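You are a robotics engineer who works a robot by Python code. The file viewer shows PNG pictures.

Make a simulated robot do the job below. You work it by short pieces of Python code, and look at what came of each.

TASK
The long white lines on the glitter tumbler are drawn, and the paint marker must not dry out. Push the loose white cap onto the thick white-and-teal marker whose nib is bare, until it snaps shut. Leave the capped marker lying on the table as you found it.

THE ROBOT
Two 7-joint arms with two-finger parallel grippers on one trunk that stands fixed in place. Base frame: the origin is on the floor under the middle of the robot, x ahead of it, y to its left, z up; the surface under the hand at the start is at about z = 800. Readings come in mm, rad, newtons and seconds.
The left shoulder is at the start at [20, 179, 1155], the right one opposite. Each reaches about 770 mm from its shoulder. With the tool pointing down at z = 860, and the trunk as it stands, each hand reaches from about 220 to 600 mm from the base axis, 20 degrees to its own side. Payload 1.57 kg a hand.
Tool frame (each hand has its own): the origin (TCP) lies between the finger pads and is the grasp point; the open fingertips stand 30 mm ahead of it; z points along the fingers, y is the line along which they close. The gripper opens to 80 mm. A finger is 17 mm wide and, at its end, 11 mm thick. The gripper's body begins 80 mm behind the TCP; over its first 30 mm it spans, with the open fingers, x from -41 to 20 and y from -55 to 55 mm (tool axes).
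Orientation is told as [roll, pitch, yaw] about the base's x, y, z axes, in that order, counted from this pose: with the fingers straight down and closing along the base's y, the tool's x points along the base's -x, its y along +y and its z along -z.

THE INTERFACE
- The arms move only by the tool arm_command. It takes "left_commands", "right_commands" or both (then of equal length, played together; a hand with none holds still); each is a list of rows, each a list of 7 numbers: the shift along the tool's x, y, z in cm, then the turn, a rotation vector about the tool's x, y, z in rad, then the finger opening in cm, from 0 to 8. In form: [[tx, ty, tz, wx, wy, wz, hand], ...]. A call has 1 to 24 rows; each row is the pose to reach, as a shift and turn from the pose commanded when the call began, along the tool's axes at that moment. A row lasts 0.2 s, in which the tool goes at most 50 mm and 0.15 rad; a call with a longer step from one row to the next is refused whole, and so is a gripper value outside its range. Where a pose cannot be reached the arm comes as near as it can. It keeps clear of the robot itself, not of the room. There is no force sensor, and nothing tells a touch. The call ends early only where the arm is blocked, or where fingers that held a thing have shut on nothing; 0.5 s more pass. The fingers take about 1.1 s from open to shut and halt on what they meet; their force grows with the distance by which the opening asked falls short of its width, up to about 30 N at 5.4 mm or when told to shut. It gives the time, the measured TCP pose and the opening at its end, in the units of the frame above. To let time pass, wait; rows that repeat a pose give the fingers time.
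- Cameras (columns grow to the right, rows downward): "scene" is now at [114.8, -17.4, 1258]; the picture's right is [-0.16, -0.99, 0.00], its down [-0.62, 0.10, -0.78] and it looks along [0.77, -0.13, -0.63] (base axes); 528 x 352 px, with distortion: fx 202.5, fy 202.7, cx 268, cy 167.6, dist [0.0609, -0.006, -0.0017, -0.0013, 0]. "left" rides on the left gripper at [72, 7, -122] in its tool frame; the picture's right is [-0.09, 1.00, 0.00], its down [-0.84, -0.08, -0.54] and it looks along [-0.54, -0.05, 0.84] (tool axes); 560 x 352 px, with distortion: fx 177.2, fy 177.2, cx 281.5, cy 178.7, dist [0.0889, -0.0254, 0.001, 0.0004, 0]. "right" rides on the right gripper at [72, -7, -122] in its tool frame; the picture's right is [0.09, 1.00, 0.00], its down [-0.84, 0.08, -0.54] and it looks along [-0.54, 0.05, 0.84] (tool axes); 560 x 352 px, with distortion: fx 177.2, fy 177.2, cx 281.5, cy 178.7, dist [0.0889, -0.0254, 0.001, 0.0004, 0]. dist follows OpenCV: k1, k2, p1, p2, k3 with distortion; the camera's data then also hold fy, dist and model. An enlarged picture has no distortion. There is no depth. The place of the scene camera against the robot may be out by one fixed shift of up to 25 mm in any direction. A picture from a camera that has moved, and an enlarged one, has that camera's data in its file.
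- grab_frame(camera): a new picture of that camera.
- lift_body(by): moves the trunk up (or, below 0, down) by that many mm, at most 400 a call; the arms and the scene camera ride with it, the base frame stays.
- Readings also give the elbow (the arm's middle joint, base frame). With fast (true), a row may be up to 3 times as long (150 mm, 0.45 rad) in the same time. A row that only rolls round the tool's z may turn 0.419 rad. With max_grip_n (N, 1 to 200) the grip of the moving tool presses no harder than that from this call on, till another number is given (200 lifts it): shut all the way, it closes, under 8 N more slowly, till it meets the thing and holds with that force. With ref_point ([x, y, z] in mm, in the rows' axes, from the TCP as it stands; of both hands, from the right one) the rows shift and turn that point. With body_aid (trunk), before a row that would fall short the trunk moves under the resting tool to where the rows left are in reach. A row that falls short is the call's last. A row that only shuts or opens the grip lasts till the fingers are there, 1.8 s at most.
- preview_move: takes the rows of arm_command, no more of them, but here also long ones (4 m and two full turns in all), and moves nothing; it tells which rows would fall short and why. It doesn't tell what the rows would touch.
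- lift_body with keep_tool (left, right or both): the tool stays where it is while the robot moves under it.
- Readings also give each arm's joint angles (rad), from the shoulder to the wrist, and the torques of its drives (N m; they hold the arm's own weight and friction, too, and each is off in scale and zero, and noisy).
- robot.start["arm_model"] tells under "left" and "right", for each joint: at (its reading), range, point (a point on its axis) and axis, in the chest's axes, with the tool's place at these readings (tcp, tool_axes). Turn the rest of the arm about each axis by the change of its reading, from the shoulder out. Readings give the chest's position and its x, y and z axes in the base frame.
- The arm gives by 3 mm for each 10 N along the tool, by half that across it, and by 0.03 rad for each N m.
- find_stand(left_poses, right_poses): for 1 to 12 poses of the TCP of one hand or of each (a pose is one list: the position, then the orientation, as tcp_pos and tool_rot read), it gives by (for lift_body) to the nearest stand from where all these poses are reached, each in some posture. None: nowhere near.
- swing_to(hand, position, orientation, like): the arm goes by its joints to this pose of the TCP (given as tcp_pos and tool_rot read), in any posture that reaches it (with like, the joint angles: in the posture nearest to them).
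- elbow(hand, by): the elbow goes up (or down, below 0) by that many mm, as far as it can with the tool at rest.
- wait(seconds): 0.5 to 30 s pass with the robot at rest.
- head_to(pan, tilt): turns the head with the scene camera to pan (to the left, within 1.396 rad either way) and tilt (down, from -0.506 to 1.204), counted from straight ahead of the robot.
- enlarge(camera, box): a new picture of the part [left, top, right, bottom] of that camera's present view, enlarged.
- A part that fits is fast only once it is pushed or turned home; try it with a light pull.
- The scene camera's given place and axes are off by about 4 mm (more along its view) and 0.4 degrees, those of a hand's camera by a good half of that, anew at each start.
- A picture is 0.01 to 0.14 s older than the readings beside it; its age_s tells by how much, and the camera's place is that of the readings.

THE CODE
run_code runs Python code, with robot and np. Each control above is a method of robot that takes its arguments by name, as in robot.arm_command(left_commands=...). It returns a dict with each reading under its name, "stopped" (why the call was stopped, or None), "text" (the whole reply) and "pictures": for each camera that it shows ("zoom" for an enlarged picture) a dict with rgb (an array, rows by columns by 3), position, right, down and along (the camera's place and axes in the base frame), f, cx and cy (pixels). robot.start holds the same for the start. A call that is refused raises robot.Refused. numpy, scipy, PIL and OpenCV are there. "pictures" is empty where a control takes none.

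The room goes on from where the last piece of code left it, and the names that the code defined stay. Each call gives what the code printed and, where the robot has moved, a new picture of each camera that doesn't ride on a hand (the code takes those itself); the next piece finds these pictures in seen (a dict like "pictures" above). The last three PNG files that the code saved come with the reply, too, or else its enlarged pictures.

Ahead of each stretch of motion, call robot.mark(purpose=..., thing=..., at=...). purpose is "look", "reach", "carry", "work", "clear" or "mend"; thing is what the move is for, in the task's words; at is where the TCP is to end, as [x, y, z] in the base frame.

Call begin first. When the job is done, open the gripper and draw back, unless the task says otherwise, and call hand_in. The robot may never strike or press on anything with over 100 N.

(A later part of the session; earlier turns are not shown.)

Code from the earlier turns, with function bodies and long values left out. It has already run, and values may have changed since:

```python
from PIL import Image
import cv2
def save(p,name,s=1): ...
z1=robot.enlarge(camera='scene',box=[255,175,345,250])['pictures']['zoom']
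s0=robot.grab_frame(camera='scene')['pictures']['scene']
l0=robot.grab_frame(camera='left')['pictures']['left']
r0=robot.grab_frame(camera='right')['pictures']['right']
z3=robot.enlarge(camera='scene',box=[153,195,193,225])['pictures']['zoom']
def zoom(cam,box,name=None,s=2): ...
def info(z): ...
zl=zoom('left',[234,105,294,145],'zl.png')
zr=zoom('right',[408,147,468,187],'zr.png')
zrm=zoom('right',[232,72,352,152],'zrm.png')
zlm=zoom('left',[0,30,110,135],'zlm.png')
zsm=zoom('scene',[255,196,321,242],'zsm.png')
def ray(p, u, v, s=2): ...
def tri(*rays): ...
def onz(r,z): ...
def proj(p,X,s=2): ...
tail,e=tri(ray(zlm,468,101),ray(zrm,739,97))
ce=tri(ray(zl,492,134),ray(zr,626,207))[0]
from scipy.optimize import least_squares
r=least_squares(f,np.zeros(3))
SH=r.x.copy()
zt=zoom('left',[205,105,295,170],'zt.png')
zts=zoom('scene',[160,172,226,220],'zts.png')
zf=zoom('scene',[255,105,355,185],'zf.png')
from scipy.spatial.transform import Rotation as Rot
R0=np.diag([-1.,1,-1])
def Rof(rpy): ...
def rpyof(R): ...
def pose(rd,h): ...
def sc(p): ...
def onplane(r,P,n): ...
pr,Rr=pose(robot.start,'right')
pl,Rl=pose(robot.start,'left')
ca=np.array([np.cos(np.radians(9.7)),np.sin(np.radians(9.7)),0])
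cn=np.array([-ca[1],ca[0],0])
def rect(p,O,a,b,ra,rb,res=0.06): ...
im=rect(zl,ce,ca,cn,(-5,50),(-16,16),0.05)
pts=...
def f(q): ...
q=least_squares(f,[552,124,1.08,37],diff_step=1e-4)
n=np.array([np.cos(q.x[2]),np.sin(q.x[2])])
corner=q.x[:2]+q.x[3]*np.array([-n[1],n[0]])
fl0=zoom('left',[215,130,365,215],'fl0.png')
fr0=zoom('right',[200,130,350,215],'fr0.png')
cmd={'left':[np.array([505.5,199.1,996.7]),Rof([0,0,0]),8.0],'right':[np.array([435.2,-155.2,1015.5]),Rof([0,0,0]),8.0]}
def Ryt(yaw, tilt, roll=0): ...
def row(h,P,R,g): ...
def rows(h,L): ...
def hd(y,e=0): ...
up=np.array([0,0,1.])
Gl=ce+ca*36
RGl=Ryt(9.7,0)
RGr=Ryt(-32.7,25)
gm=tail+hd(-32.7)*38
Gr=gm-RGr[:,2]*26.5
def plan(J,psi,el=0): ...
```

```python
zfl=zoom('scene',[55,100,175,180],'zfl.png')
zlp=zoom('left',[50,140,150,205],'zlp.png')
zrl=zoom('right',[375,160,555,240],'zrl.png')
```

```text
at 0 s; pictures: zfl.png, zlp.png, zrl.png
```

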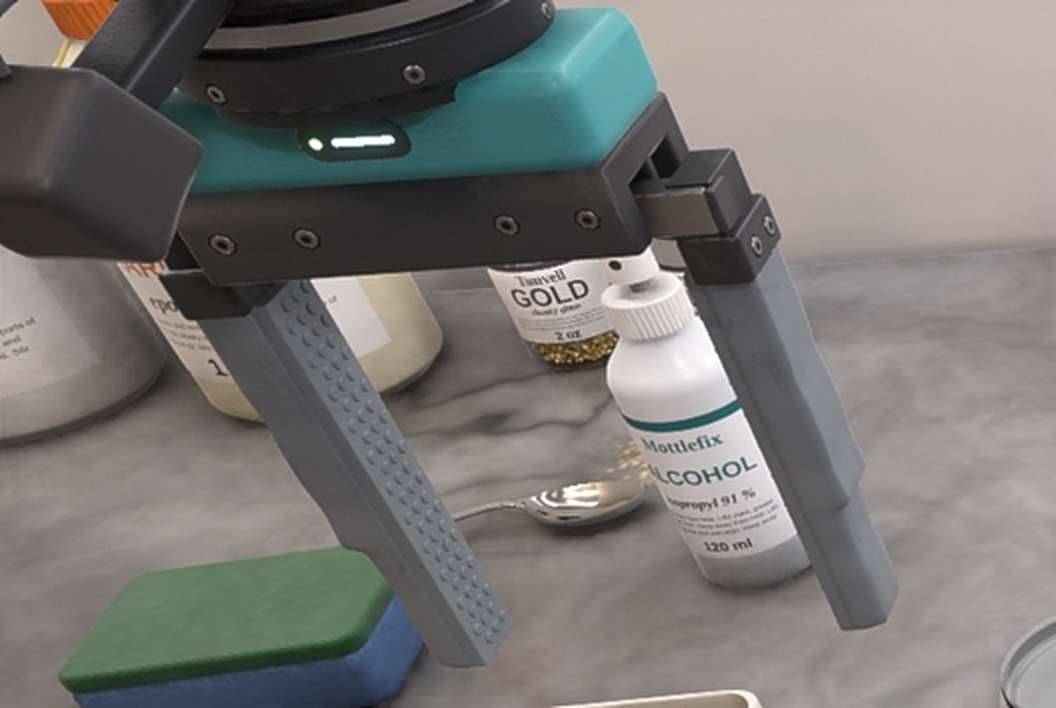

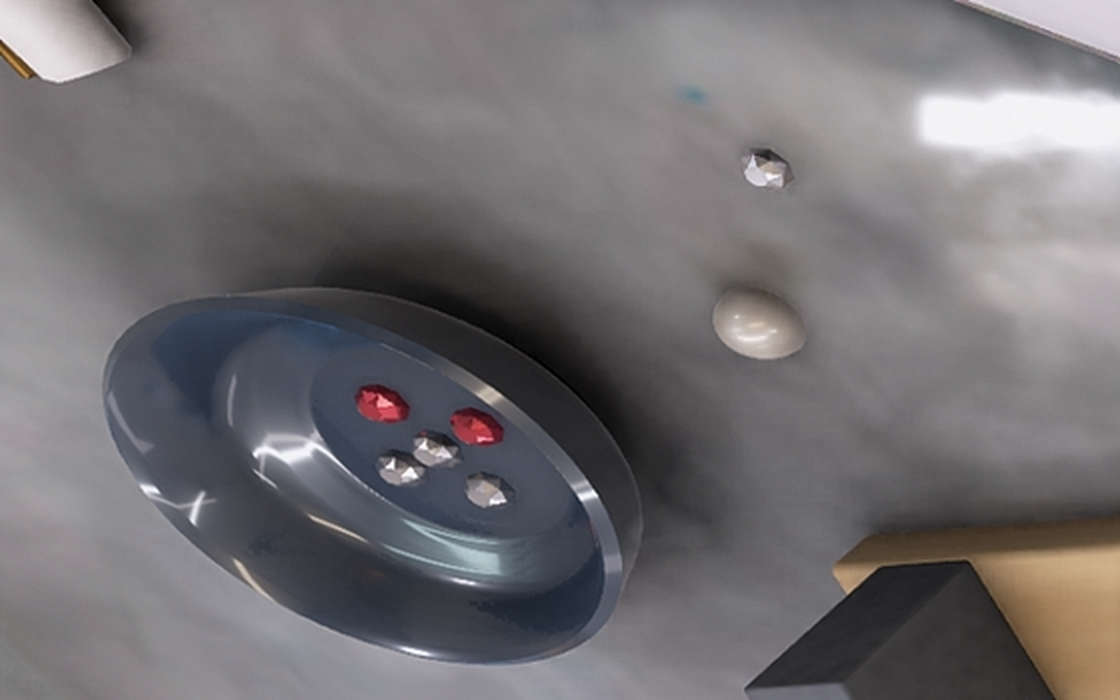

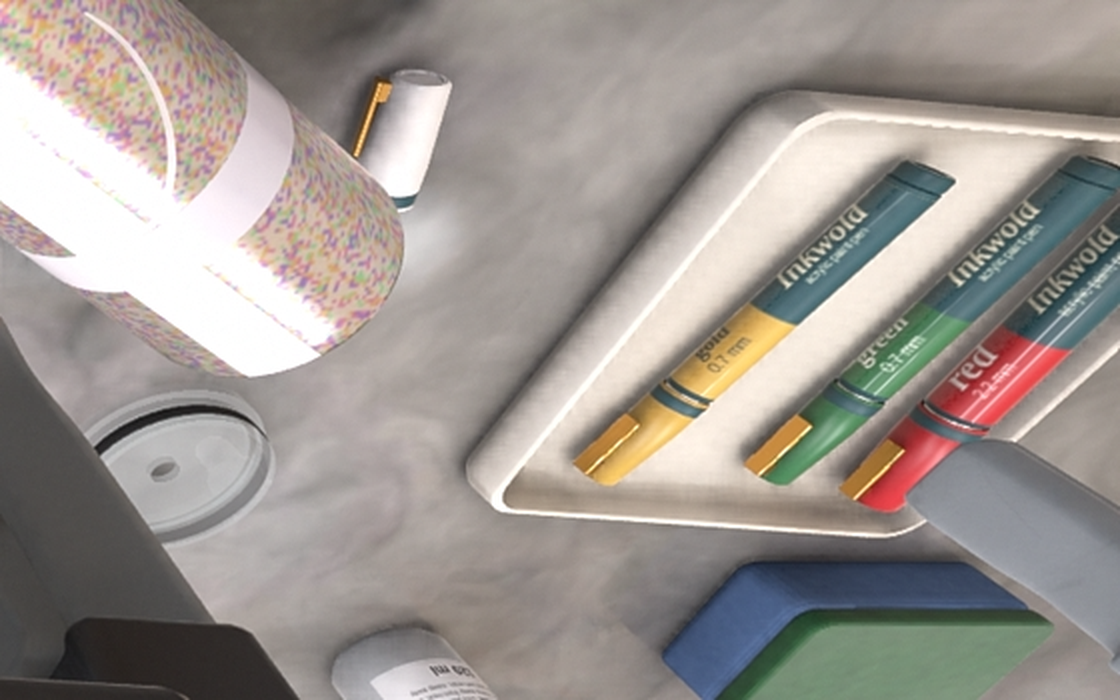

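```python
rd=robot.grab_frame(camera='left'); print(rd['text'][:600]); print(rd.keys())
def orth(M):
    U,_,V=np.linalg.svd(M);return U@V
def camR(p): return orth(np.c_[p['right'],p['down'],p['along']])
MNT={'left':(np.array([72,7,-122.]),Rl.T@camR(l0)),'right':(np.array([72,-7,-122.]),Rr.T@camR(r0))}
print(Rl.T@(l0['position']-pl),Rr.T@(r0['position']-pr))
ST={0:{'left':((pl+cmd['left'][0])/2,Rl),'right':((pr+cmd['right'][0])/2,Rr),'scene':(s0['position'].copy(),camR(s0)),'gap':{'left':80,'right':80}}}
OBS=[]
def ob(cam,st,p,d,s=2,sig=2.0):
    for k,uv in d.items(): OBS.append((cam,st,p,k,uv,s,sig))
ob('left',0,fl0,{'left:F+-':(141,197),'left:F--':(171,318),'left:F++':(845,141),'left:F-+':(838,272),'hole':(406,500)})
ob('right',0,fr0,{'right:F+-':(268,123),'right:F--':(275,250),'right:F++':(955,184),'right:F-+':(925,305),'pearl':(684,426),'stone':(756,346),'red1':(445,438),'red2':(491,460)})
ob('scene',0,zfl,{'left:F++':(487,666),'left:F-+':(512,620),'left:F+-':(841,630),'left:S0':(221,244),'left:S1':(306,239),'left:S2':(506,226),'left:S3':(587,219)})
ob('scene',0,zf,{'right:F++':(330,598),'right:F+-':(663,562),'right:F--':(640,524),'right:S0':(408,152),'right:S1':(485,147),'right:S2':(671,133),'pearl':(224,696),'red1':(407,653),'red2':(367,646)})
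ob('left',0,l0,{'left:S3':(303,588),'left:S2':(415,579),'left:S1':(687,566),'left:S0':(809,563)},sig=1)
ob('right',0,r0,{'right:S3':(338,526),'right:S2':(450,528),'right:S1':(700,543),'right:S0':(802,551)},sig=1)
ob('left',0,zlp,{'pearl':(759,324),'stone':(767,169),'red1':(382,404),'red2':(477,427)})
ob('right',0,zrl,{'hole':(163,466)})
ob('scene',0,zts,{'hole':(398,58)})
ob('scene',0,z1,{'pearl':(124,42),'stone':(105,76)},s=1,sig=1)
ob('left',0,zl,{'ce':(492,134),'ct':(486,436)},sig=3);ob('right',0,zr,{'ce':(626,207),'ct':(453,417)},sig=3);ob('scene',0,z3,{'ce':(519,494),'ct':(607,305)},sig=3)
ob('left',0,zlm,{'nib':(542,637),'tail':(468,101)});ob('right',0,zrm,{'nib':(340,612),'tail':(739,97)});ob('scene',0,zsm,{'nib':(650,87),'tail':(414,628)},sig=3)
def rv(v): return Rot.from_rotvec(v).as_matrix()
def nxy(p,uv,s):
    o,d=ray(p,*uv,s=s); c=np.linalg.solve(np.c_[p['right'],p['down'],p['along']],d); return c[:2]/c[2]
SOL={}
def BA(verbose=True):
    V={}
    def add(k,x0,sig): V[k]=(np.array(x0,float),None if sig is None else np.array(sig,float))
    for h in ('left','right'): add('m'+h,np.zeros(6),[2,2,3,.004,.004,.004])
    add('mscene',np.zeros(6),[15,15,15,.007,.007,.007]); add('fin',[8.5,1,30],[.5,1.5,.3]); add('scr',[38,20,15,-88],[20]*4)
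    for st in ST:
        for h in ('left','right'): add((h,st),np.zeros(6),[.6]*3+[.0012]*3)
        add(('scene',st),np.zeros(6),[.3]*3+[.0004]*3)
    for k in sorted({o[3] for o in OBS if ':' not in o[3]}):
        add(k,tri(*[ray(sc(o[2]) if o[0]=='scene' else o[2],*o[4],s=o[5]) for o in OBS if o[3]==k])[0],None)
    keys=list(V);idx=np.cumsum([0]+[len(V[k][0]) for k in keys]);x0=np.concatenate([V[k][0] for k in keys])
    un=lambda x:{k:x[idx[i]:idx[i+1]] for i,k in enumerate(keys)}
    N=[nxy(o[2],o[4],o[5]) for o in OBS]
    def F(x):
        v=un(x);o=[];cp={(c,st):campose(v,c,st) for c in('left','right','scene') for st in ST};hp={(c,st):handpose(v,c,st) for c in('left','right') for st in ST}
        for (cam,st,p,k,uv,s,sig),n in zip(OBS,N):
            if ':' in k:
                h,nm=k.split(':');P,R=hp[h,st]
                if nm[0]=='F': t=np.array([v['fin'][0]*(1 if nm[1]=='+' else -1),(ST[st]['gap'][h]/2+v['fin'][1])*(1 if nm[2]=='+' else -1),v['fin'][2]])
                else: a,b,xx,zz=v['scr'];t=np.array([xx,[a,b,-b,-a][int(nm[1])],zz])
                X=P+R@t
            else: X=v[k]
            C,Rc=cp[cam,st];c=Rc.T@(X-C);o.append((c[:2]/c[2]-n)*p['f']*s/sig)
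        for k in keys:
            if V[k][1] is not None:o.append((v[k]-V[k][0])/V[k][1])
        return np.concatenate(o)
    r=least_squares(F,x0,x_scale='jac');v=un(r.x);sd=un(np.sqrt(np.diag(np.linalg.inv(r.jac.T@r.jac))))
    SOL.clear();SOL.update(v)
    if verbose:
        for k in keys: print(k,np.round(v[k],4),'+-',sd[k][:3])
        e=r.fun[:2*len(OBS)].reshape(-1,2);print('rms',e.std(),[(o[0],o[1],o[3],np.round(x,1)) for o,x in zip(OBS,e) if abs(x).max()>1.5])
def handpose(v,h,st):
    P,R=ST[st][h];d=v.get((h,st),np.zeros(6));return P+d[:3],rv(d[3:])@R
def campose(v,c,st):
    P,R=handpose(v,c,st);m=v['m'+c]
    if c=='scene': return P+m[:3],R@rv(m[3:])
    t,Rm=MNT[c];return P+R@(t+Rm@m[:3]),R@Rm@rv(m[3:])
BA()
```

```text
taken
dict_keys(['stopped', 'text', 'taken', 'pictures'])
[  73.272    6.873 -121.673] [  71.77    -8.494 -121.663]
mleft [-0.401 -2.13   6.672 -0.002  0.003 -0.005] +- [0.149 0.441 0.61 ]
mright [ 0.223  0.627  2.614  0.001 -0.     0.   ] +- [0.151 0.449 0.618]
mscene [ -1.199 -14.894   2.934  -0.005  -0.001  -0.004] +- [1.298 0.996 1.377]
fin [ 8.309  0.991 29.905] +- [0.091 0.157 0.296]
scr [ 33.765  18.488  19.36  -89.119] +- [0.182 0.114 0.43 ]
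('left', 0) [-0.395  0.27   0.118 -0.     0.    -0.001] +- [0.519 0.591 0.483]
('right', 0) [ 0.397 -0.246 -0.122 -0.    -0.    -0.   ] +- [0.519 0.591 0.482]
('scene', 0) [-0.001 -0.006  0.001 -0.     0.     0.   ] +- [0.3 0.3 0.3]
ce [500.417 165.056 807.039] +- [0.727 0.636 0.972]
ct [528.556 160.217 806.688] +- [0.761 0.638 1.   ]
hole [664.182 159.452 807.236] +- [1.266 0.774 1.366]
nib [ 494.898 -178.13   808.291] +- [0.838 0.808 1.127]
pearl [ 588.09  -118.713  801.361] +- [0.944 0.753 1.148]
red1 [ 594.952 -189.579  807.533] +- [1.018 0.939 1.22 ]
red2 [ 601.313 -175.659  807.507] +- [1.019 0.91  1.214]
stone [ 558.997 -101.085  800.38 ] +- [0.876 0.725 1.114]
tail [ 389.819 -110.296  807.855] +- [0.739 0.648 1.021]
rms 0.4749566370930219 [('left', 0, 'left:F--', array([0.5, 1.6])), ('right', 0, 'hole', array([0.5, 1.7]))]
at 0 s; pictures: none, as the robot has not moved
```

```python
from scipy.spatial.transform import Slerp
from scipy.interpolate import CubicSpline
last={'rd':robot.start}
def ease(t): return 0.35*t+0.65*(3*t*t-2*t**3)
def line(h,P,R,g,n,gfirst=True):
    P0,Ra,g0=cmd[h];w=Rot.from_matrix(Ra.T@R).as_rotvec()
    return [(P0+(P-P0)*ease(t),Ra@rv(w*ease(t)),g) for t in np.arange(1,n+1)/n]
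def go(left=None,right=None,**kw):
    a={}
    if left:a['left_commands']=rows('left',left)
    if right:a['right_commands']=rows('right',right)
    rd=robot.arm_command(**a,**kw);last['rd']=rd
    for h,L in(('left',left),('right',right)):
        if L: cmd[h]=[np.array(L[-1][0]),L[-1][1],L[-1][2]]
    rep(rd);return rd
def rep(rd):
    print('t',rd['t'],'stopped',rd['stopped'],'chest',rd['chest position'])
    for h in('left','right'):
        P,R=pose(rd,h);print(h,P,rd[h+'_tool_rot'],'gap',rd[h+'_finger_gap'],'err',P-cmd[h][0],Rot.from_matrix(R@cmd[h][1].T).as_rotvec(),'\n   q',rd[h+'_joint angles'],'tau',rd[h+'_joint torques'])
def state():
    rd=last['rd'];s=robot.grab_frame(camera='scene')['pictures']['scene'];k=max(ST)+1
    ST[k]={'left':pose(rd,'left'),'right':pose(rd,'right'),'scene':(s['position'].copy(),camR(s)),'gap':{h:rd[h+'_finger_gap'] for h in('left','right')}};return k
def fix(p,cam,st):
    C,R=campose(SOL,cam,st);q=dict(p);q.update(position=C,right=R[:,0],down=R[:,1],along=R[:,2]);return q
BASE={'left':l0,'right':r0,'scene':s0}
def look(cam,X,w,name,st=None):
    st=max(ST) if st is None else st
    u,v=proj(fix(BASE[cam],cam,st),np.array(X),1)[0];H,W=BASE[cam]['rgb'].shape[:2];hh=w*H/W
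    u=np.clip(u,w/2,W-w/2);v=np.clip(v,hh/2,H-hh/2)
    return fix(zoom(cam,[u-w/2,v-hh/2,u+w/2,v+hh/2],name),cam,st)
zlf=fix(zl,'left',0);ce=SOL['ce'].copy()
A=onz(ray(zlf,545,587),807.5);B=onz(ray(zlf,713,535),807.5);cm=(A+B)/2;print(cm,np.linalg.norm(A-B),np.linalg.norm(cm-ce))
cyaw=np.degrees(np.arctan2(*(cm-ce)[[1,0]]));print(cyaw);ca=hd(cyaw)
Gl=cm-ca*6.5;Gl[2]=831;RGl=Ryt(cyaw,0)
robot.mark(purpose='reach',thing='loose white cap',at=[float(v) for v in Gl])
go(left=line('left',Gl+up*62,RGl,2.8,6))
k=state()
a1=look('left',Gl+up*5,110,'a1.png');a2=look('scene',Gl+up*10,70,'a2.png');a3=look('right',Gl+up*10,100,'a3.png')
```

```text
[542.152 172.549 807.5  ] 17.83565778198658 42.40454730347465
10.178718193567889
t 1.7 stopped None chest [-0.0, 0.0, 1154.3]
left [536.9 172.4 893.6] [0.003, 0.0, 0.173] gap 28.2 err [1.146 0.999 0.6  ] [ 0.003  0.001 -0.005] 
   q [1.244, 0.407, -1.052, 0.99, 1.105, -1.71, 0.644] tau [13.97, 0.19, 4.28, 1.85, 0.15, 0.16, 0.03]
right [ 434.6 -154.6 1016.3] [-0.001, -0.001, -0.001] gap 80.0 err [-0.6  0.6  0.8] [-0.001 -0.001 -0.001] 
   q [1.457, 0.684, -1.166, 1.648, -1.637, 1.908, -2.206] tau [11.86, 0.51, 5.39, 0.04, 0.09, -0.03, -0.01]
at 2 s; pictures: scene, a1.png, a2.png, a3.png
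```

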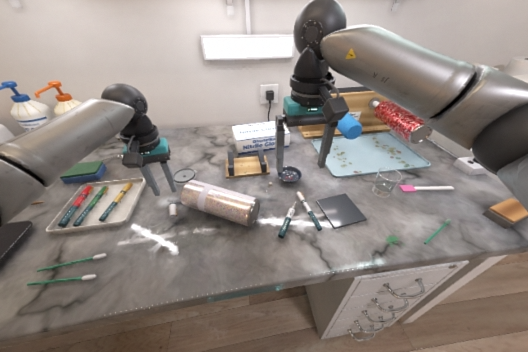

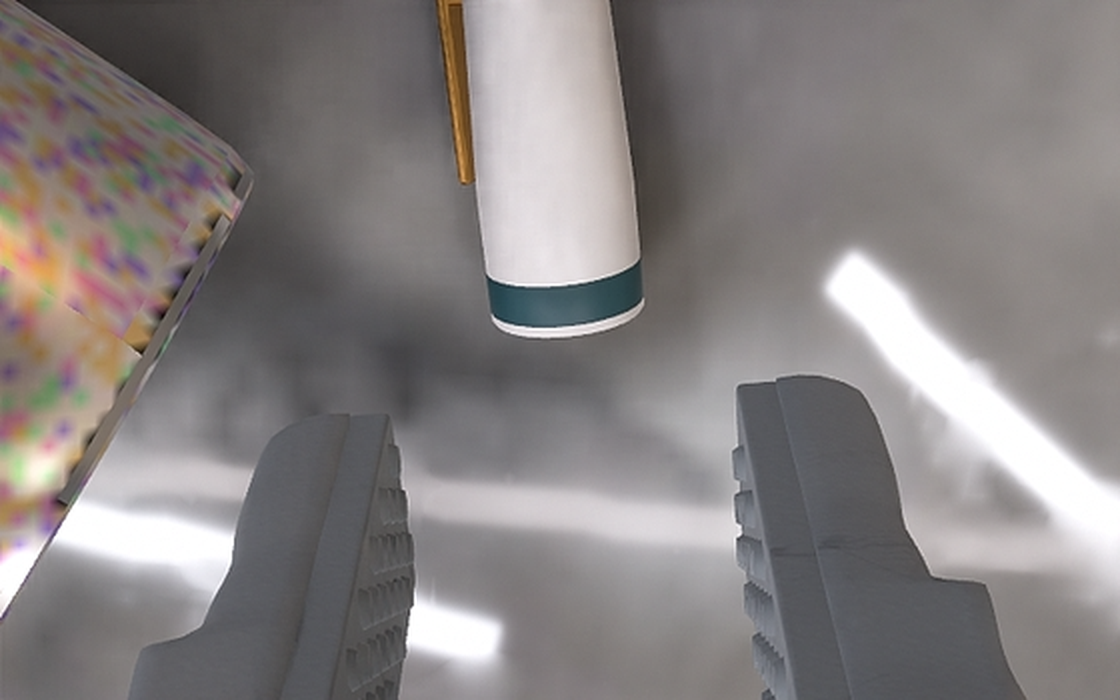

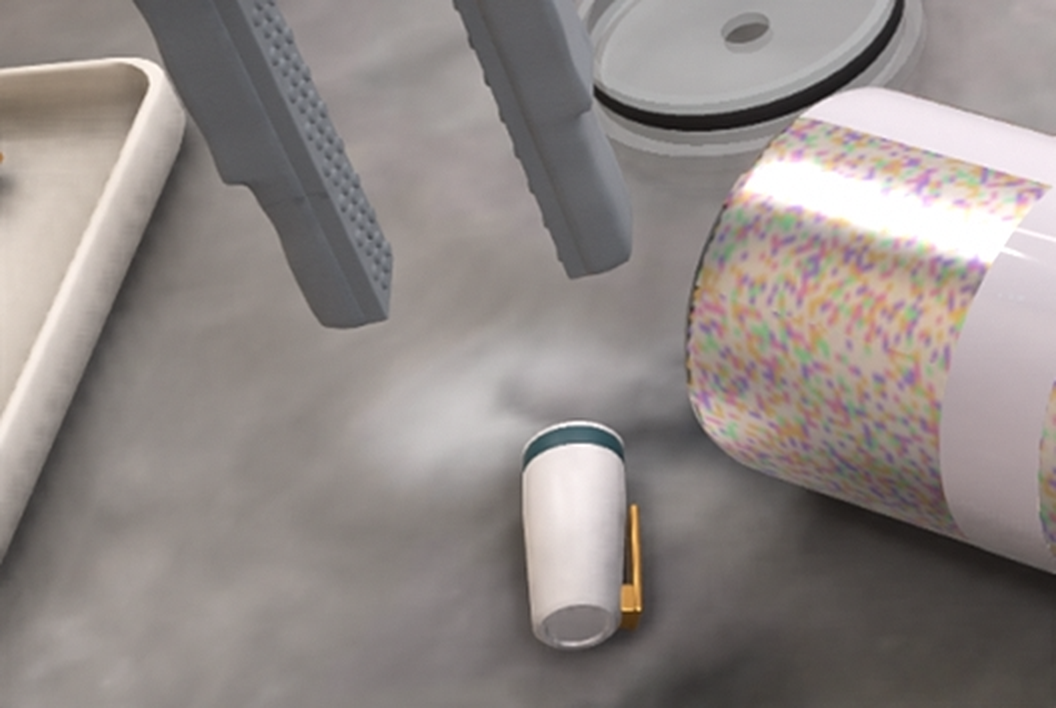

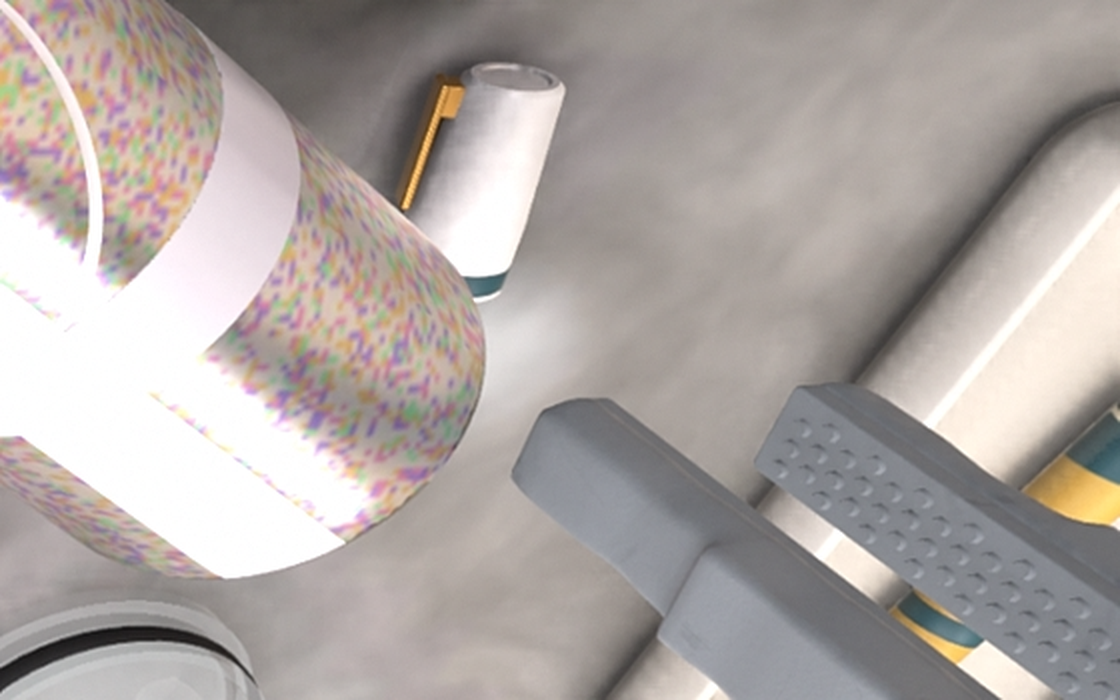

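```python
def raw(p,cam):  # pixel geometry only is used by BA
    return p
ob('left',1,a1,{'left:F+-':(388,414),'left:F++':(737,384),'ct':(465,183)})
ob('scene',1,a2,{'left:F++':(388,320),'left:F-+':(393,261),'left:F+-':(568,278),'hole':(746,27),'ce':(576,624),'ct':(633,506)})
ob('right',1,a3,{'left:F++':(797,386),'left:F-+':(754,466),'left:F+-':(609,399),'ce':(514,77)})
BA()
a1=fix(a1,'left',1);P,R=handpose(SOL,'left',1)
zc=SOL['ce'][2]+0.7
A=onz(ray(a1,492,321),zc);B=onz(ray(a1,645,305),zc);cm=(A+B)/2
print('mouth',cm,np.linalg.norm(A-B),'tool',R.T@(cm-P),'clip tip',R.T@(SOL['ct']-P),'ce',R.T@(SOL['ce']-P))
for uv,z in[((254,178),838),((215,270),858),((160,365),866)]: print('rim',R.T@(onz(ray(a1,*uv),z)-P))
```

```text
mleft [-0.357 -2.097  7.228 -0.002  0.002 -0.004] +- [0.145 0.413 0.478]
mright [ 0.243  0.661  3.15   0.001 -0.001  0.001] +- [0.137 0.415 0.483]
mscene [ -0.714 -14.761   2.62   -0.006  -0.001  -0.004] +- [1.155 0.959 1.228]
fin [ 8.246  0.835 29.897] +- [0.075 0.091 0.296]
scr [ 33.698  18.452  19.144 -88.727] +- [0.175 0.11  0.395]
('left', 0) [-0.578  0.086  0.344 -0.     0.001 -0.001] +- [0.434 0.449 0.414]
('right', 0) [ 0.236  0.073  0.016  0.    -0.     0.   ] +- [0.466 0.514 0.453]
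('scene', 0) [ 0.021 -0.012 -0.029 -0.    -0.     0.   ] +- [0.278 0.264 0.28 ]
('left', 1) [ 0.085  0.093 -0.122 -0.    -0.     0.   ] +- [0.437 0.423 0.46 ]
('right', 1) [ 0.258 -0.229 -0.242 -0.    -0.    -0.001] +- [0.487 0.53  0.513]
('scene', 1) [-0.021  0.006  0.03   0.     0.    -0.   ] +- [0.278 0.264 0.28 ]
ce [500.394 164.927 807.391] +- [0.533 0.472 0.687]
ct [528.33  160.124 806.931] +- [0.546 0.444 0.731]
hole [663.809 159.261 807.842] +- [1.07  0.612 1.125]
nib [ 494.683 -177.698  808.555] +- [0.727 0.689 0.942]
pearl [ 587.746 -118.408  801.626] +- [0.796 0.652 0.954]
red1 [ 594.554 -189.155  807.785] +- [0.876 0.815 1.026]
red2 [ 600.913 -175.263  807.757] +- [0.874 0.792 1.021]
stone [ 558.715 -100.804  800.645] +- [0.735 0.634 0.924]
tail [ 389.817 -109.948  808.129] +- [0.618 0.563 0.847]
rms 0.5457573266534355 [('left', 0, 'left:F-+', array([ 0.1, -1.8])), ('scene', 0, 'right:F--', array([-0.6, -1.6])), ('right', 0, 'hole', array([0.8, 2. ])), ('scene', 1, 'left:F-+', array([-0.6, -2.5]))]
mouth [541.824 172.785 808.091] 17.676721895059714 tool [-4.809 -0.776 85.386] clip tip [ 10.665 -10.926  86.517] ce [37.355 -1.379 86.08 ]
rim [ 22.127 -27.842  55.401]
rim [ 20.295 -28.547  35.399]
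rim [ 15.34  -32.799  27.388]
at 2 s; pictures: none, as the robot has not moved
```

```python
Gl=cmd['left'][0]+R@np.array([1.6,-0.9,62.5]);RGl=Ryt(cyaw+0.6,0)
robot.mark(purpose='reach',thing='loose white cap',at=[float(v) for v in Gl])
go(left=line('left',Gl,RGl,2.8,5)+[(Gl,RGl,2.8),(Gl,RGl,0.0)])
k=state()
X=Gl-up*23
a1=look('left',X-ca*10,110,'a1.png');a2=look('scene',X,70,'a2.png')
```

```text
t 4.0 stopped None chest [-0.0, 0.0, 1154.2]
left [534.8 171.6 830. ] [0.002, 0.002, 0.19] gap 18.0 err [ 0.49   1.194 -0.498] [0.002 0.002 0.002] 
   q [1.145, 0.375, -1.066, 0.918, 1.056, -1.583, 0.628] tau [14.5, 0.38, 3.54, 1.16, 0.11, 0.03, -0.1]
right [ 434.5 -154.7 1016.2] [-0.001, -0.001, -0.001] gap 80.0 err [-0.7  0.5  0.7] [-0.001 -0.001 -0.001] 
   q [1.457, 0.684, -1.166, 1.648, -1.637, 1.908, -2.206] tau [11.8, 0.26, 5.11, 0.56, 0.04, 0.04, -0.02]
at 4 s; pictures: scene, a1.png, a2.png
```

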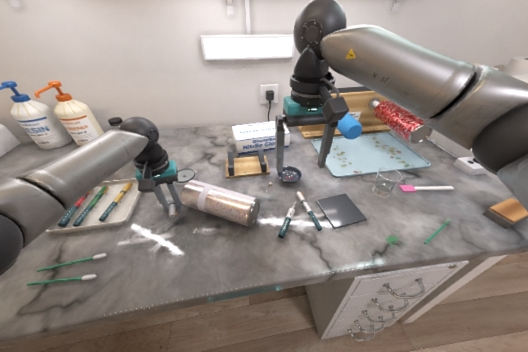

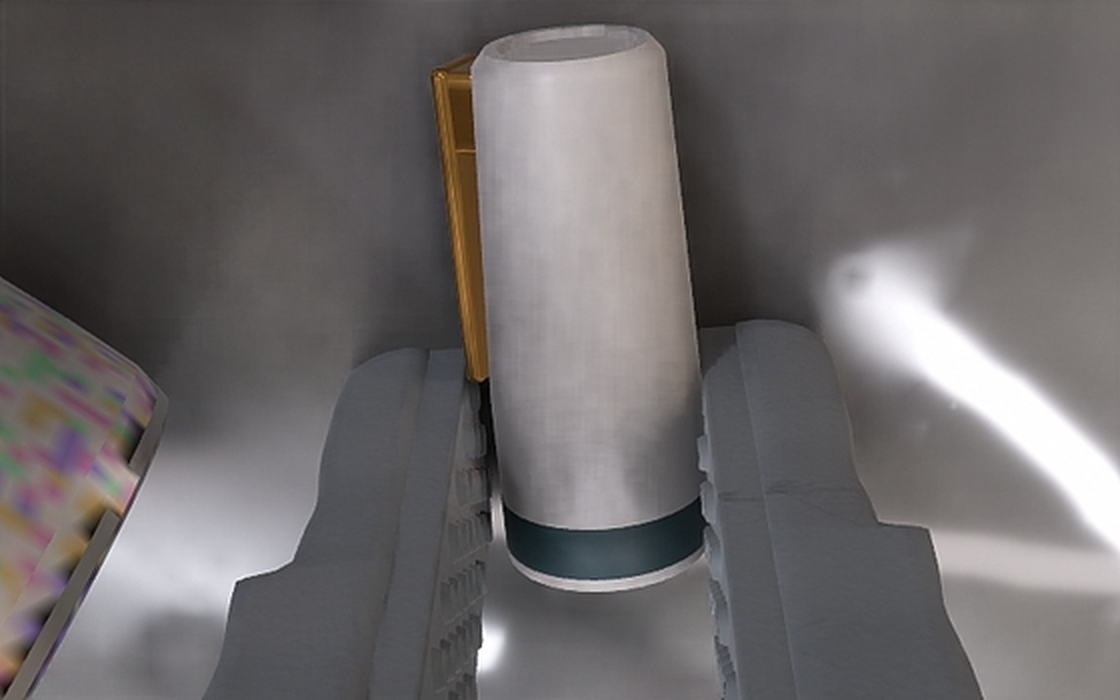

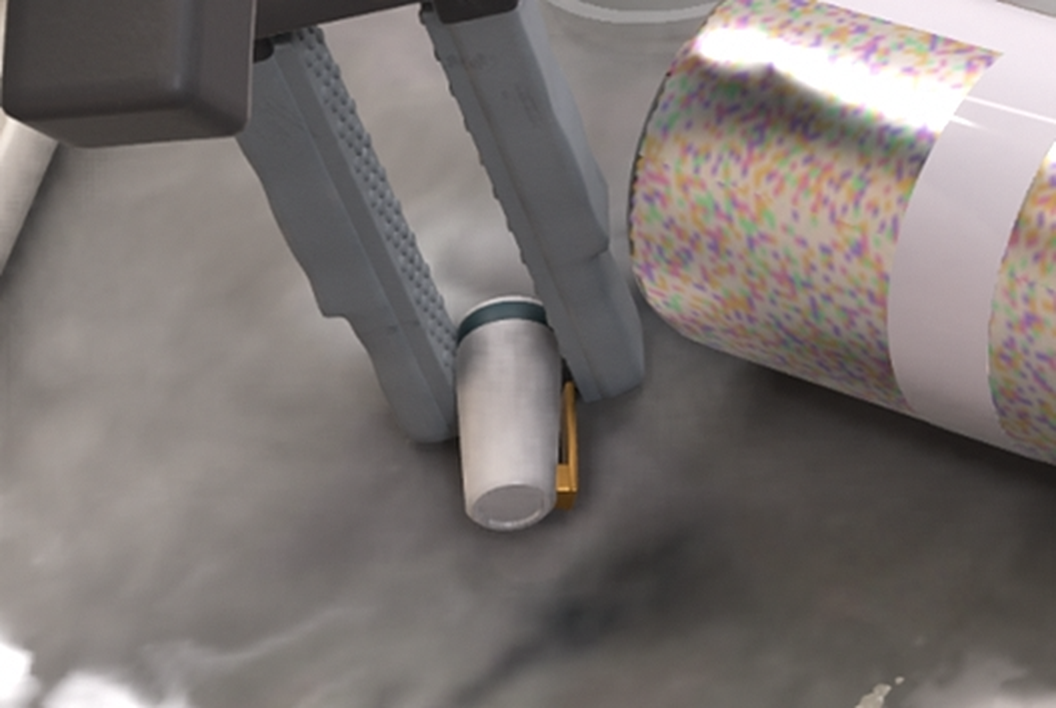

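```python
P,R=handpose(SOL,'left',2)
b1=look('left',P+R@np.array([3,0,24]),56,'b1.png');b2=look('scene',X,36,'b2.png');b3=look('right',X-ca*10,50,'b3.png')
for nm,uv,z in [('clip tip out',(470,380),26),('clip tip in',(487,381),30),('mouthL',(511,560),23.5),('mouthR',(705,548),23.5),('cylL',(494,420),23.5),('cylR',(701,380),23.5),('endL',(472,68),24),('endR',(666,52),24),('fL',(465,350),30),('fR',(700,327),30),('ce',(569,44),24)]:
    print(nm,R.T@(onplane(ray(a1,*uv),P+R[:,2]*z,R[:,2])-P))
```

```text
clip tip out [ 7.094 -9.601 26.   ]
clip tip in [ 5.086 -8.599 30.   ]
mouthL [-9.206 -7.875 23.5  ]
mouthR [-9.499  9.205 23.5  ]
cylL [ 4.408 -7.765 23.5  ]
cylR [ 6.523  9.758 23.5  ]
endL [33.402 -6.017 24.   ]
endR [33.298  8.66  24.   ]
fL [  8.13  -10.134  30.   ]
fR [ 8.46  10.105 30.   ]
ce [34.526  1.451 24.   ]
at 4 s; pictures: b1.png, b2.png, b3.png
```

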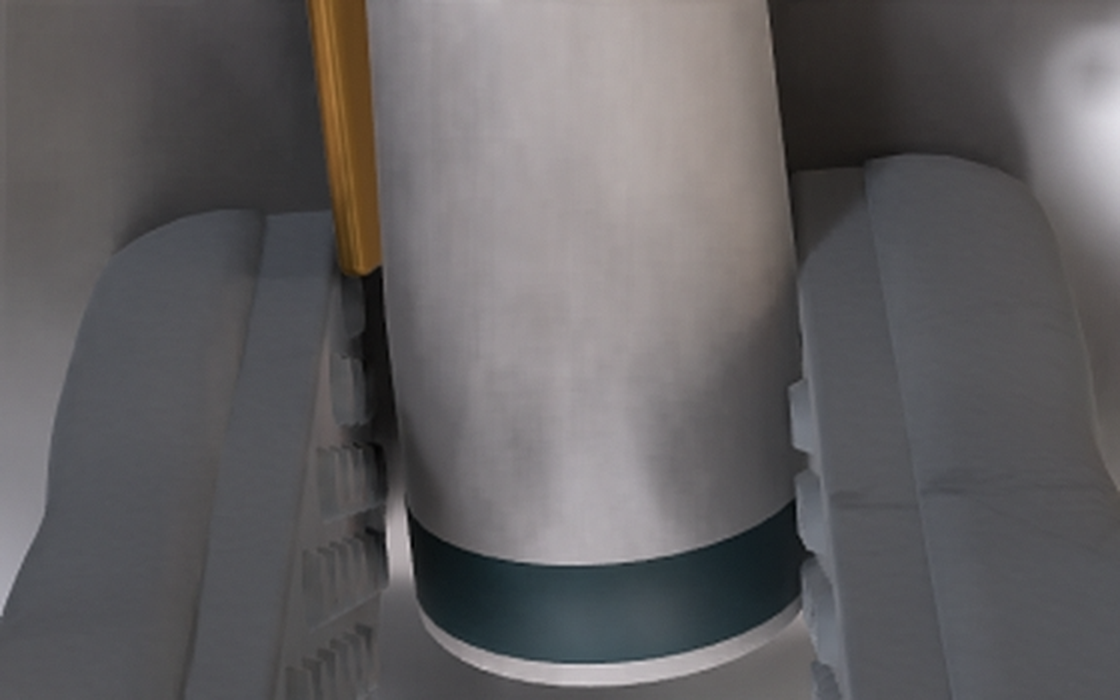

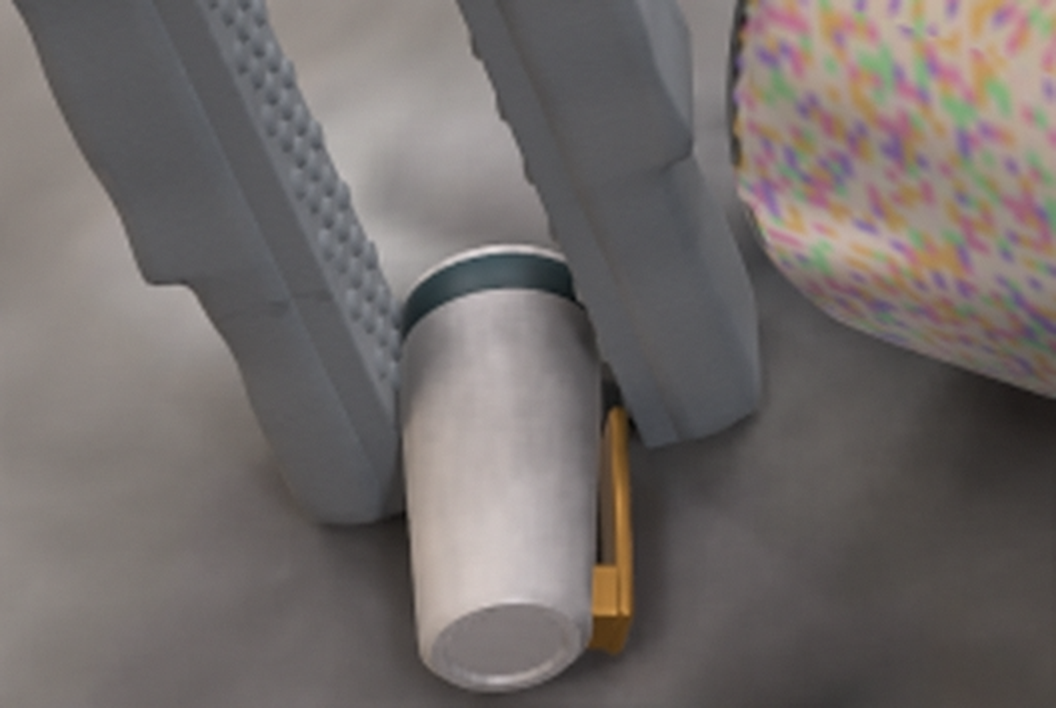

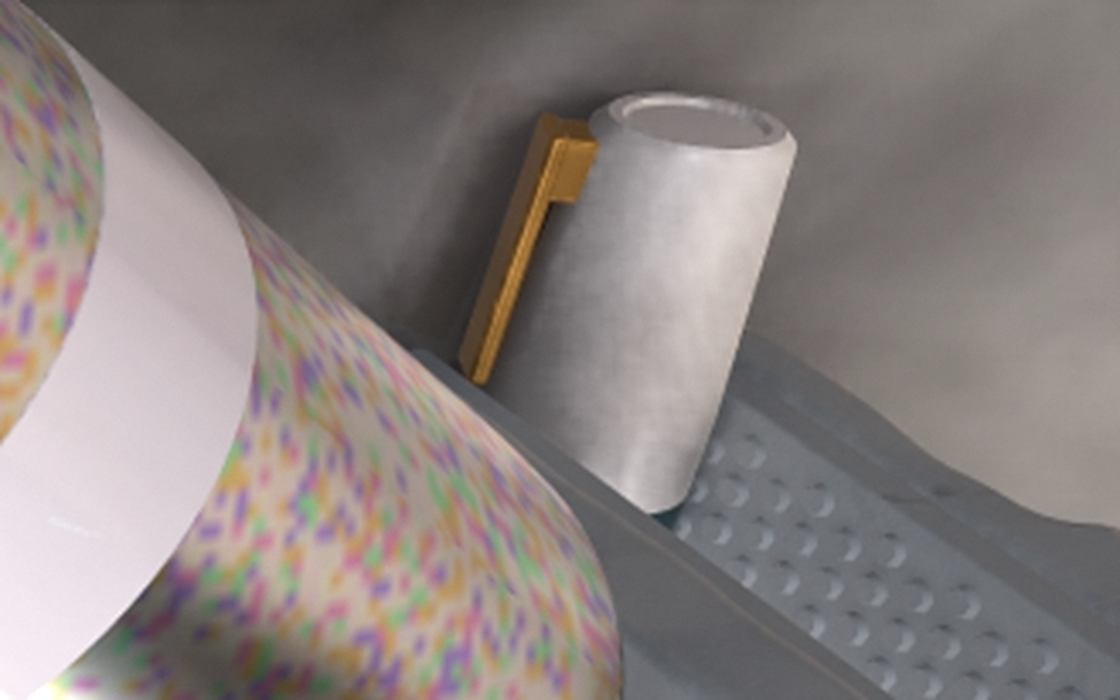

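```python
tail=SOL['tail'].copy();nib=SOL['nib'].copy();myaw=np.degrees(np.arctan2(*(nib-tail)[[1,0]]));ma=hd(myaw);print(myaw)
RGr=Ryt(myaw,25);gm=tail+ma*38;gm[2]=807.7;Gr=gm-RGr[:,2]*26.5
robot.mark(purpose='reach',thing='thick white-and-teal marker',at=[float(v) for v in Gr])
go(right=line('right',Gr-RGr[:,2]*50,RGr,3.2,8))
k=state()
a1=look('right',tail+ma*62,230,'a1.png');a2=look('scene',gm+up*20+ma*10,100,'a2.png');a3=look('right',Gr-RGr[:,2]*22,100,'a3.png')
```

```text
-32.86464193109963
t 6.0 stopped None chest [-0.1, -0.1, 1154.6]
left [534.8 171.7 830. ] [0.002, 0.0, 0.19] gap 18.0 err [ 0.49   1.294 -0.498] [0.002 0.    0.002] 
   q [1.143, 0.375, -1.066, 0.916, 1.054, -1.581, 0.627] tau [14.32, 0.0, 3.4, 1.87, 0.18, 0.11, -0.03]
right [ 394.1 -110.8  877.7] [0.004, -0.434, -0.573] gap 31.7 err [-0.479  2.225  0.667] [ 0.004 -0.     0.002] 
   q [1.215, 0.63, -1.491, 2.084, -2.286, 1.772, -1.176] tau [10.57, 0.55, 4.8, 1.46, -0.19, 0.19, -0.04]
at 6 s; pictures: scene, a1.png, a2.png, a3.png
```

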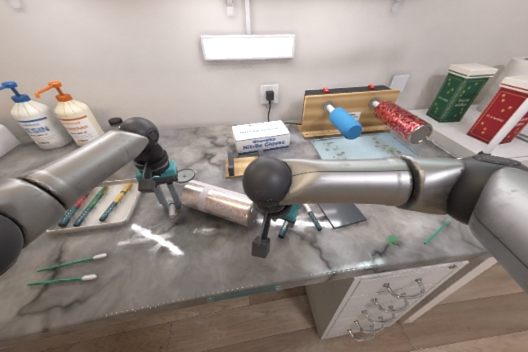

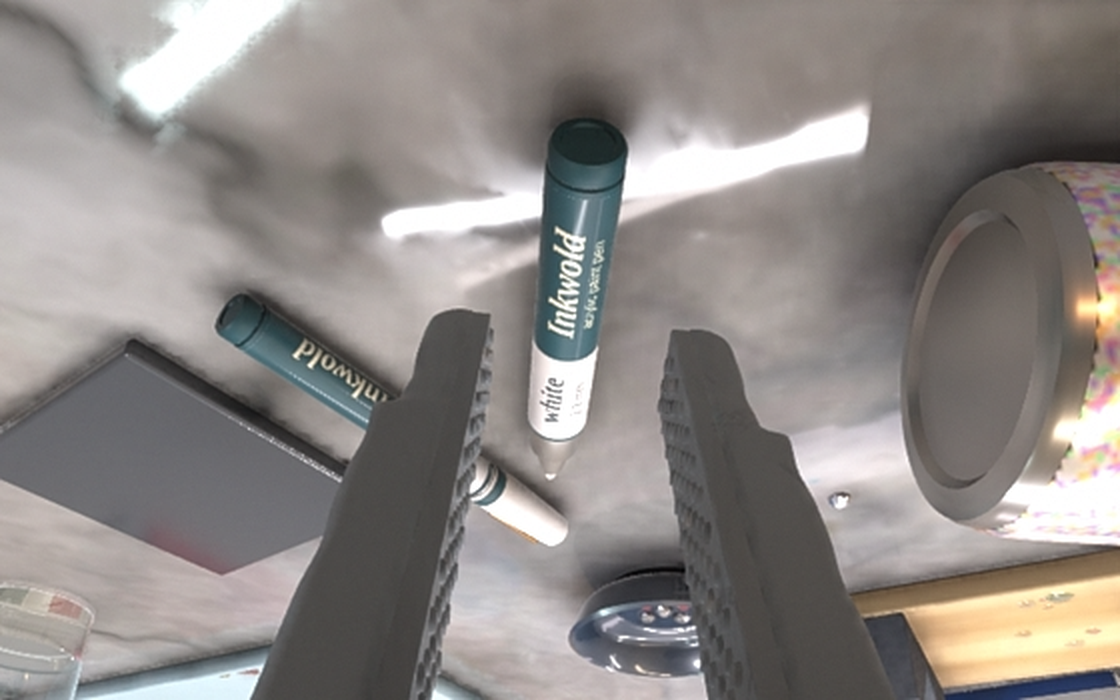

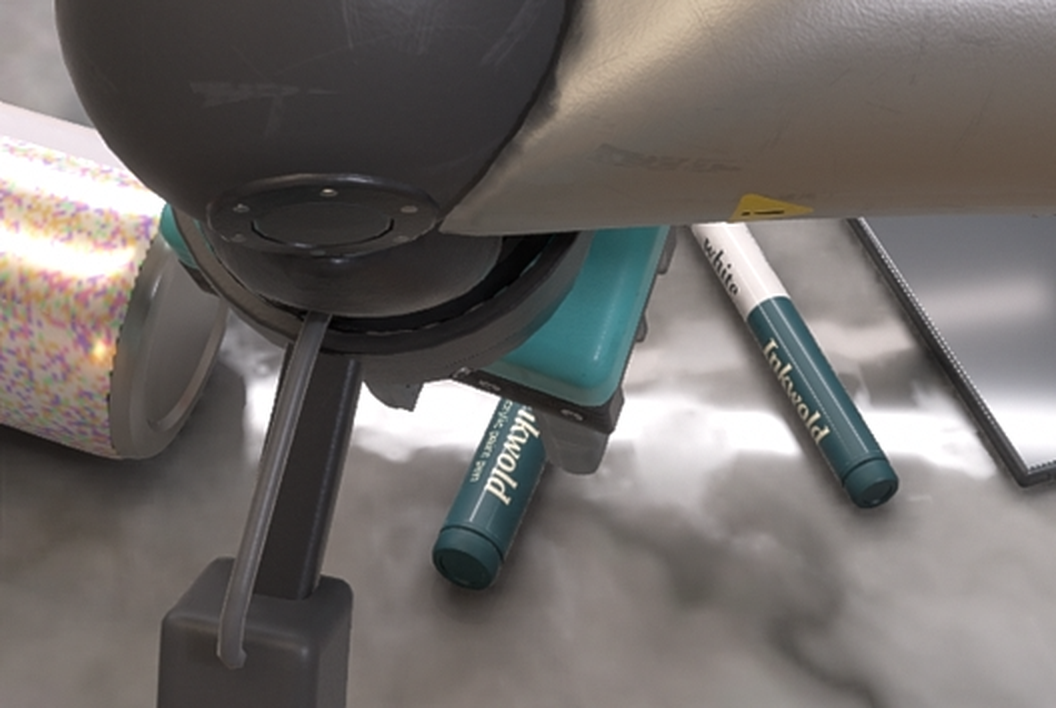

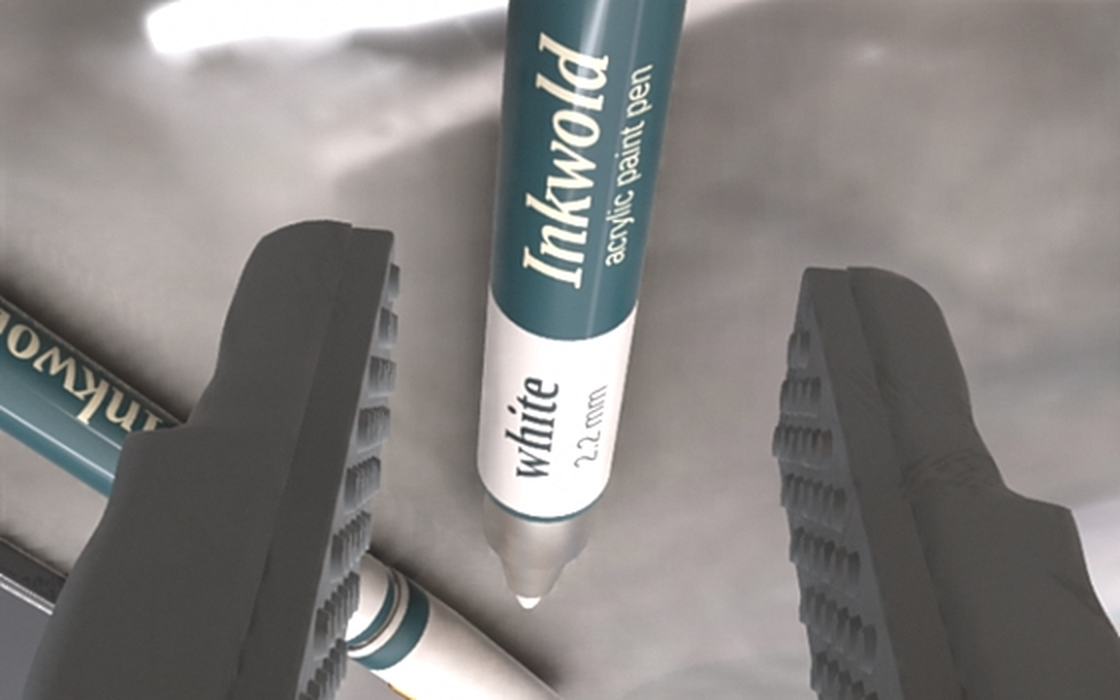

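```python
ob('right',3,a1,{'tail':(589,141),'stone':(839,499)},sig=1.2)
ob('right',3,a3,{'right:F+-':(392,231),'right:F++':(806,267),'nib':(528,606)})
BA(False)
for k_ in ('mleft','mright','mscene',('right',3),'tail','nib','stone','ce'):print(k_,SOL[k_])
P,R=handpose(SOL,'right',3)
print(R.T@(SOL['tail']-P),R.T@(SOL['nib']-P))
gm=SOL['tail']+ma*38;print(R.T@(gm-P))
a3=fix(a3,'right',3)
for a,b in [((492,298),(639,300)),((478,470),(610,480))]:
    A=onz(ray(a3,*a),SOL['tail'][2]);B=onz(ray(a3,*b),SOL['tail'][2]);print(R.T@((A+B)/2-P),np.linalg.norm(A-B))
```

```text
mleft [-0.383 -2.191  7.319 -0.003  0.002 -0.004]
mright [ 0.244  0.552  3.235  0.001 -0.001  0.001]
mscene [ -0.527 -14.593   2.202  -0.005  -0.001  -0.003]
('right', 3) [-0.173 -0.464  0.222 -0.    -0.     0.   ]
tail [ 390.06  -109.579  807.968]
nib [ 494.891 -177.415  808.36 ]
stone [ 558.927 -100.674  800.295]
ce [500.553 165.069 807.305]
[33.201 -0.926 61.71 ] [-80.245  -1.307 113.876]
[-1.273 -1.014 77.694]
[-21.68   -0.791  87.156] 16.590632798368706
[-52.292  -1.026 101.349] 16.817777986561374
at 6 s; pictures: none, as the robot has not moved
```

```python
Gr=cmd['right'][0]+R@np.array([-1.3,-0.9,51.2]);print(Gr)
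robot.mark(purpose='reach',thing='thick white-and-teal marker',at=[float(v) for v in Gr])
go(right=line('right',Gr,RGr,3.2,4)+[(Gr,RGr,3.2),(Gr,RGr,0.0)])
k=state();P,R=handpose(SOL,'right',k)
a1=look('right',tail+ma*42,230,'a1.png');a3=look('right',tail+ma*70,100,'a3.png');a2=look('left',tail+ma*55,130,'a2.png')
```

```text
[ 413.291 -125.926  831.126]
t 7.7 stopped None chest [-0.1, -0.1, 1154.6]
left [534.8 171.6 830. ] [0.002, 0.0, 0.19] gap 18.0 err [ 0.49   1.194 -0.498] [0.002 0.    0.002] 
   q [1.143, 0.375, -1.066, 0.916, 1.054, -1.581, 0.627] tau [14.86, -0.01, 3.21, 1.64, 0.14, 0.11, -0.02]
right [ 413.8 -128.9  831.9] [-0.003, -0.438, -0.571] gap 15.0 err [ 0.509 -2.974  0.774] [-0.003  0.     0.001] 
   q [1.155, 0.644, -1.548, 1.955, -2.377, 1.632, -1.243] tau [10.33, 0.86, 5.19, 1.65, -0.27, 0.15, -0.02]
at 8 s; pictures: scene, a1.png, a3.png, a2.png
```

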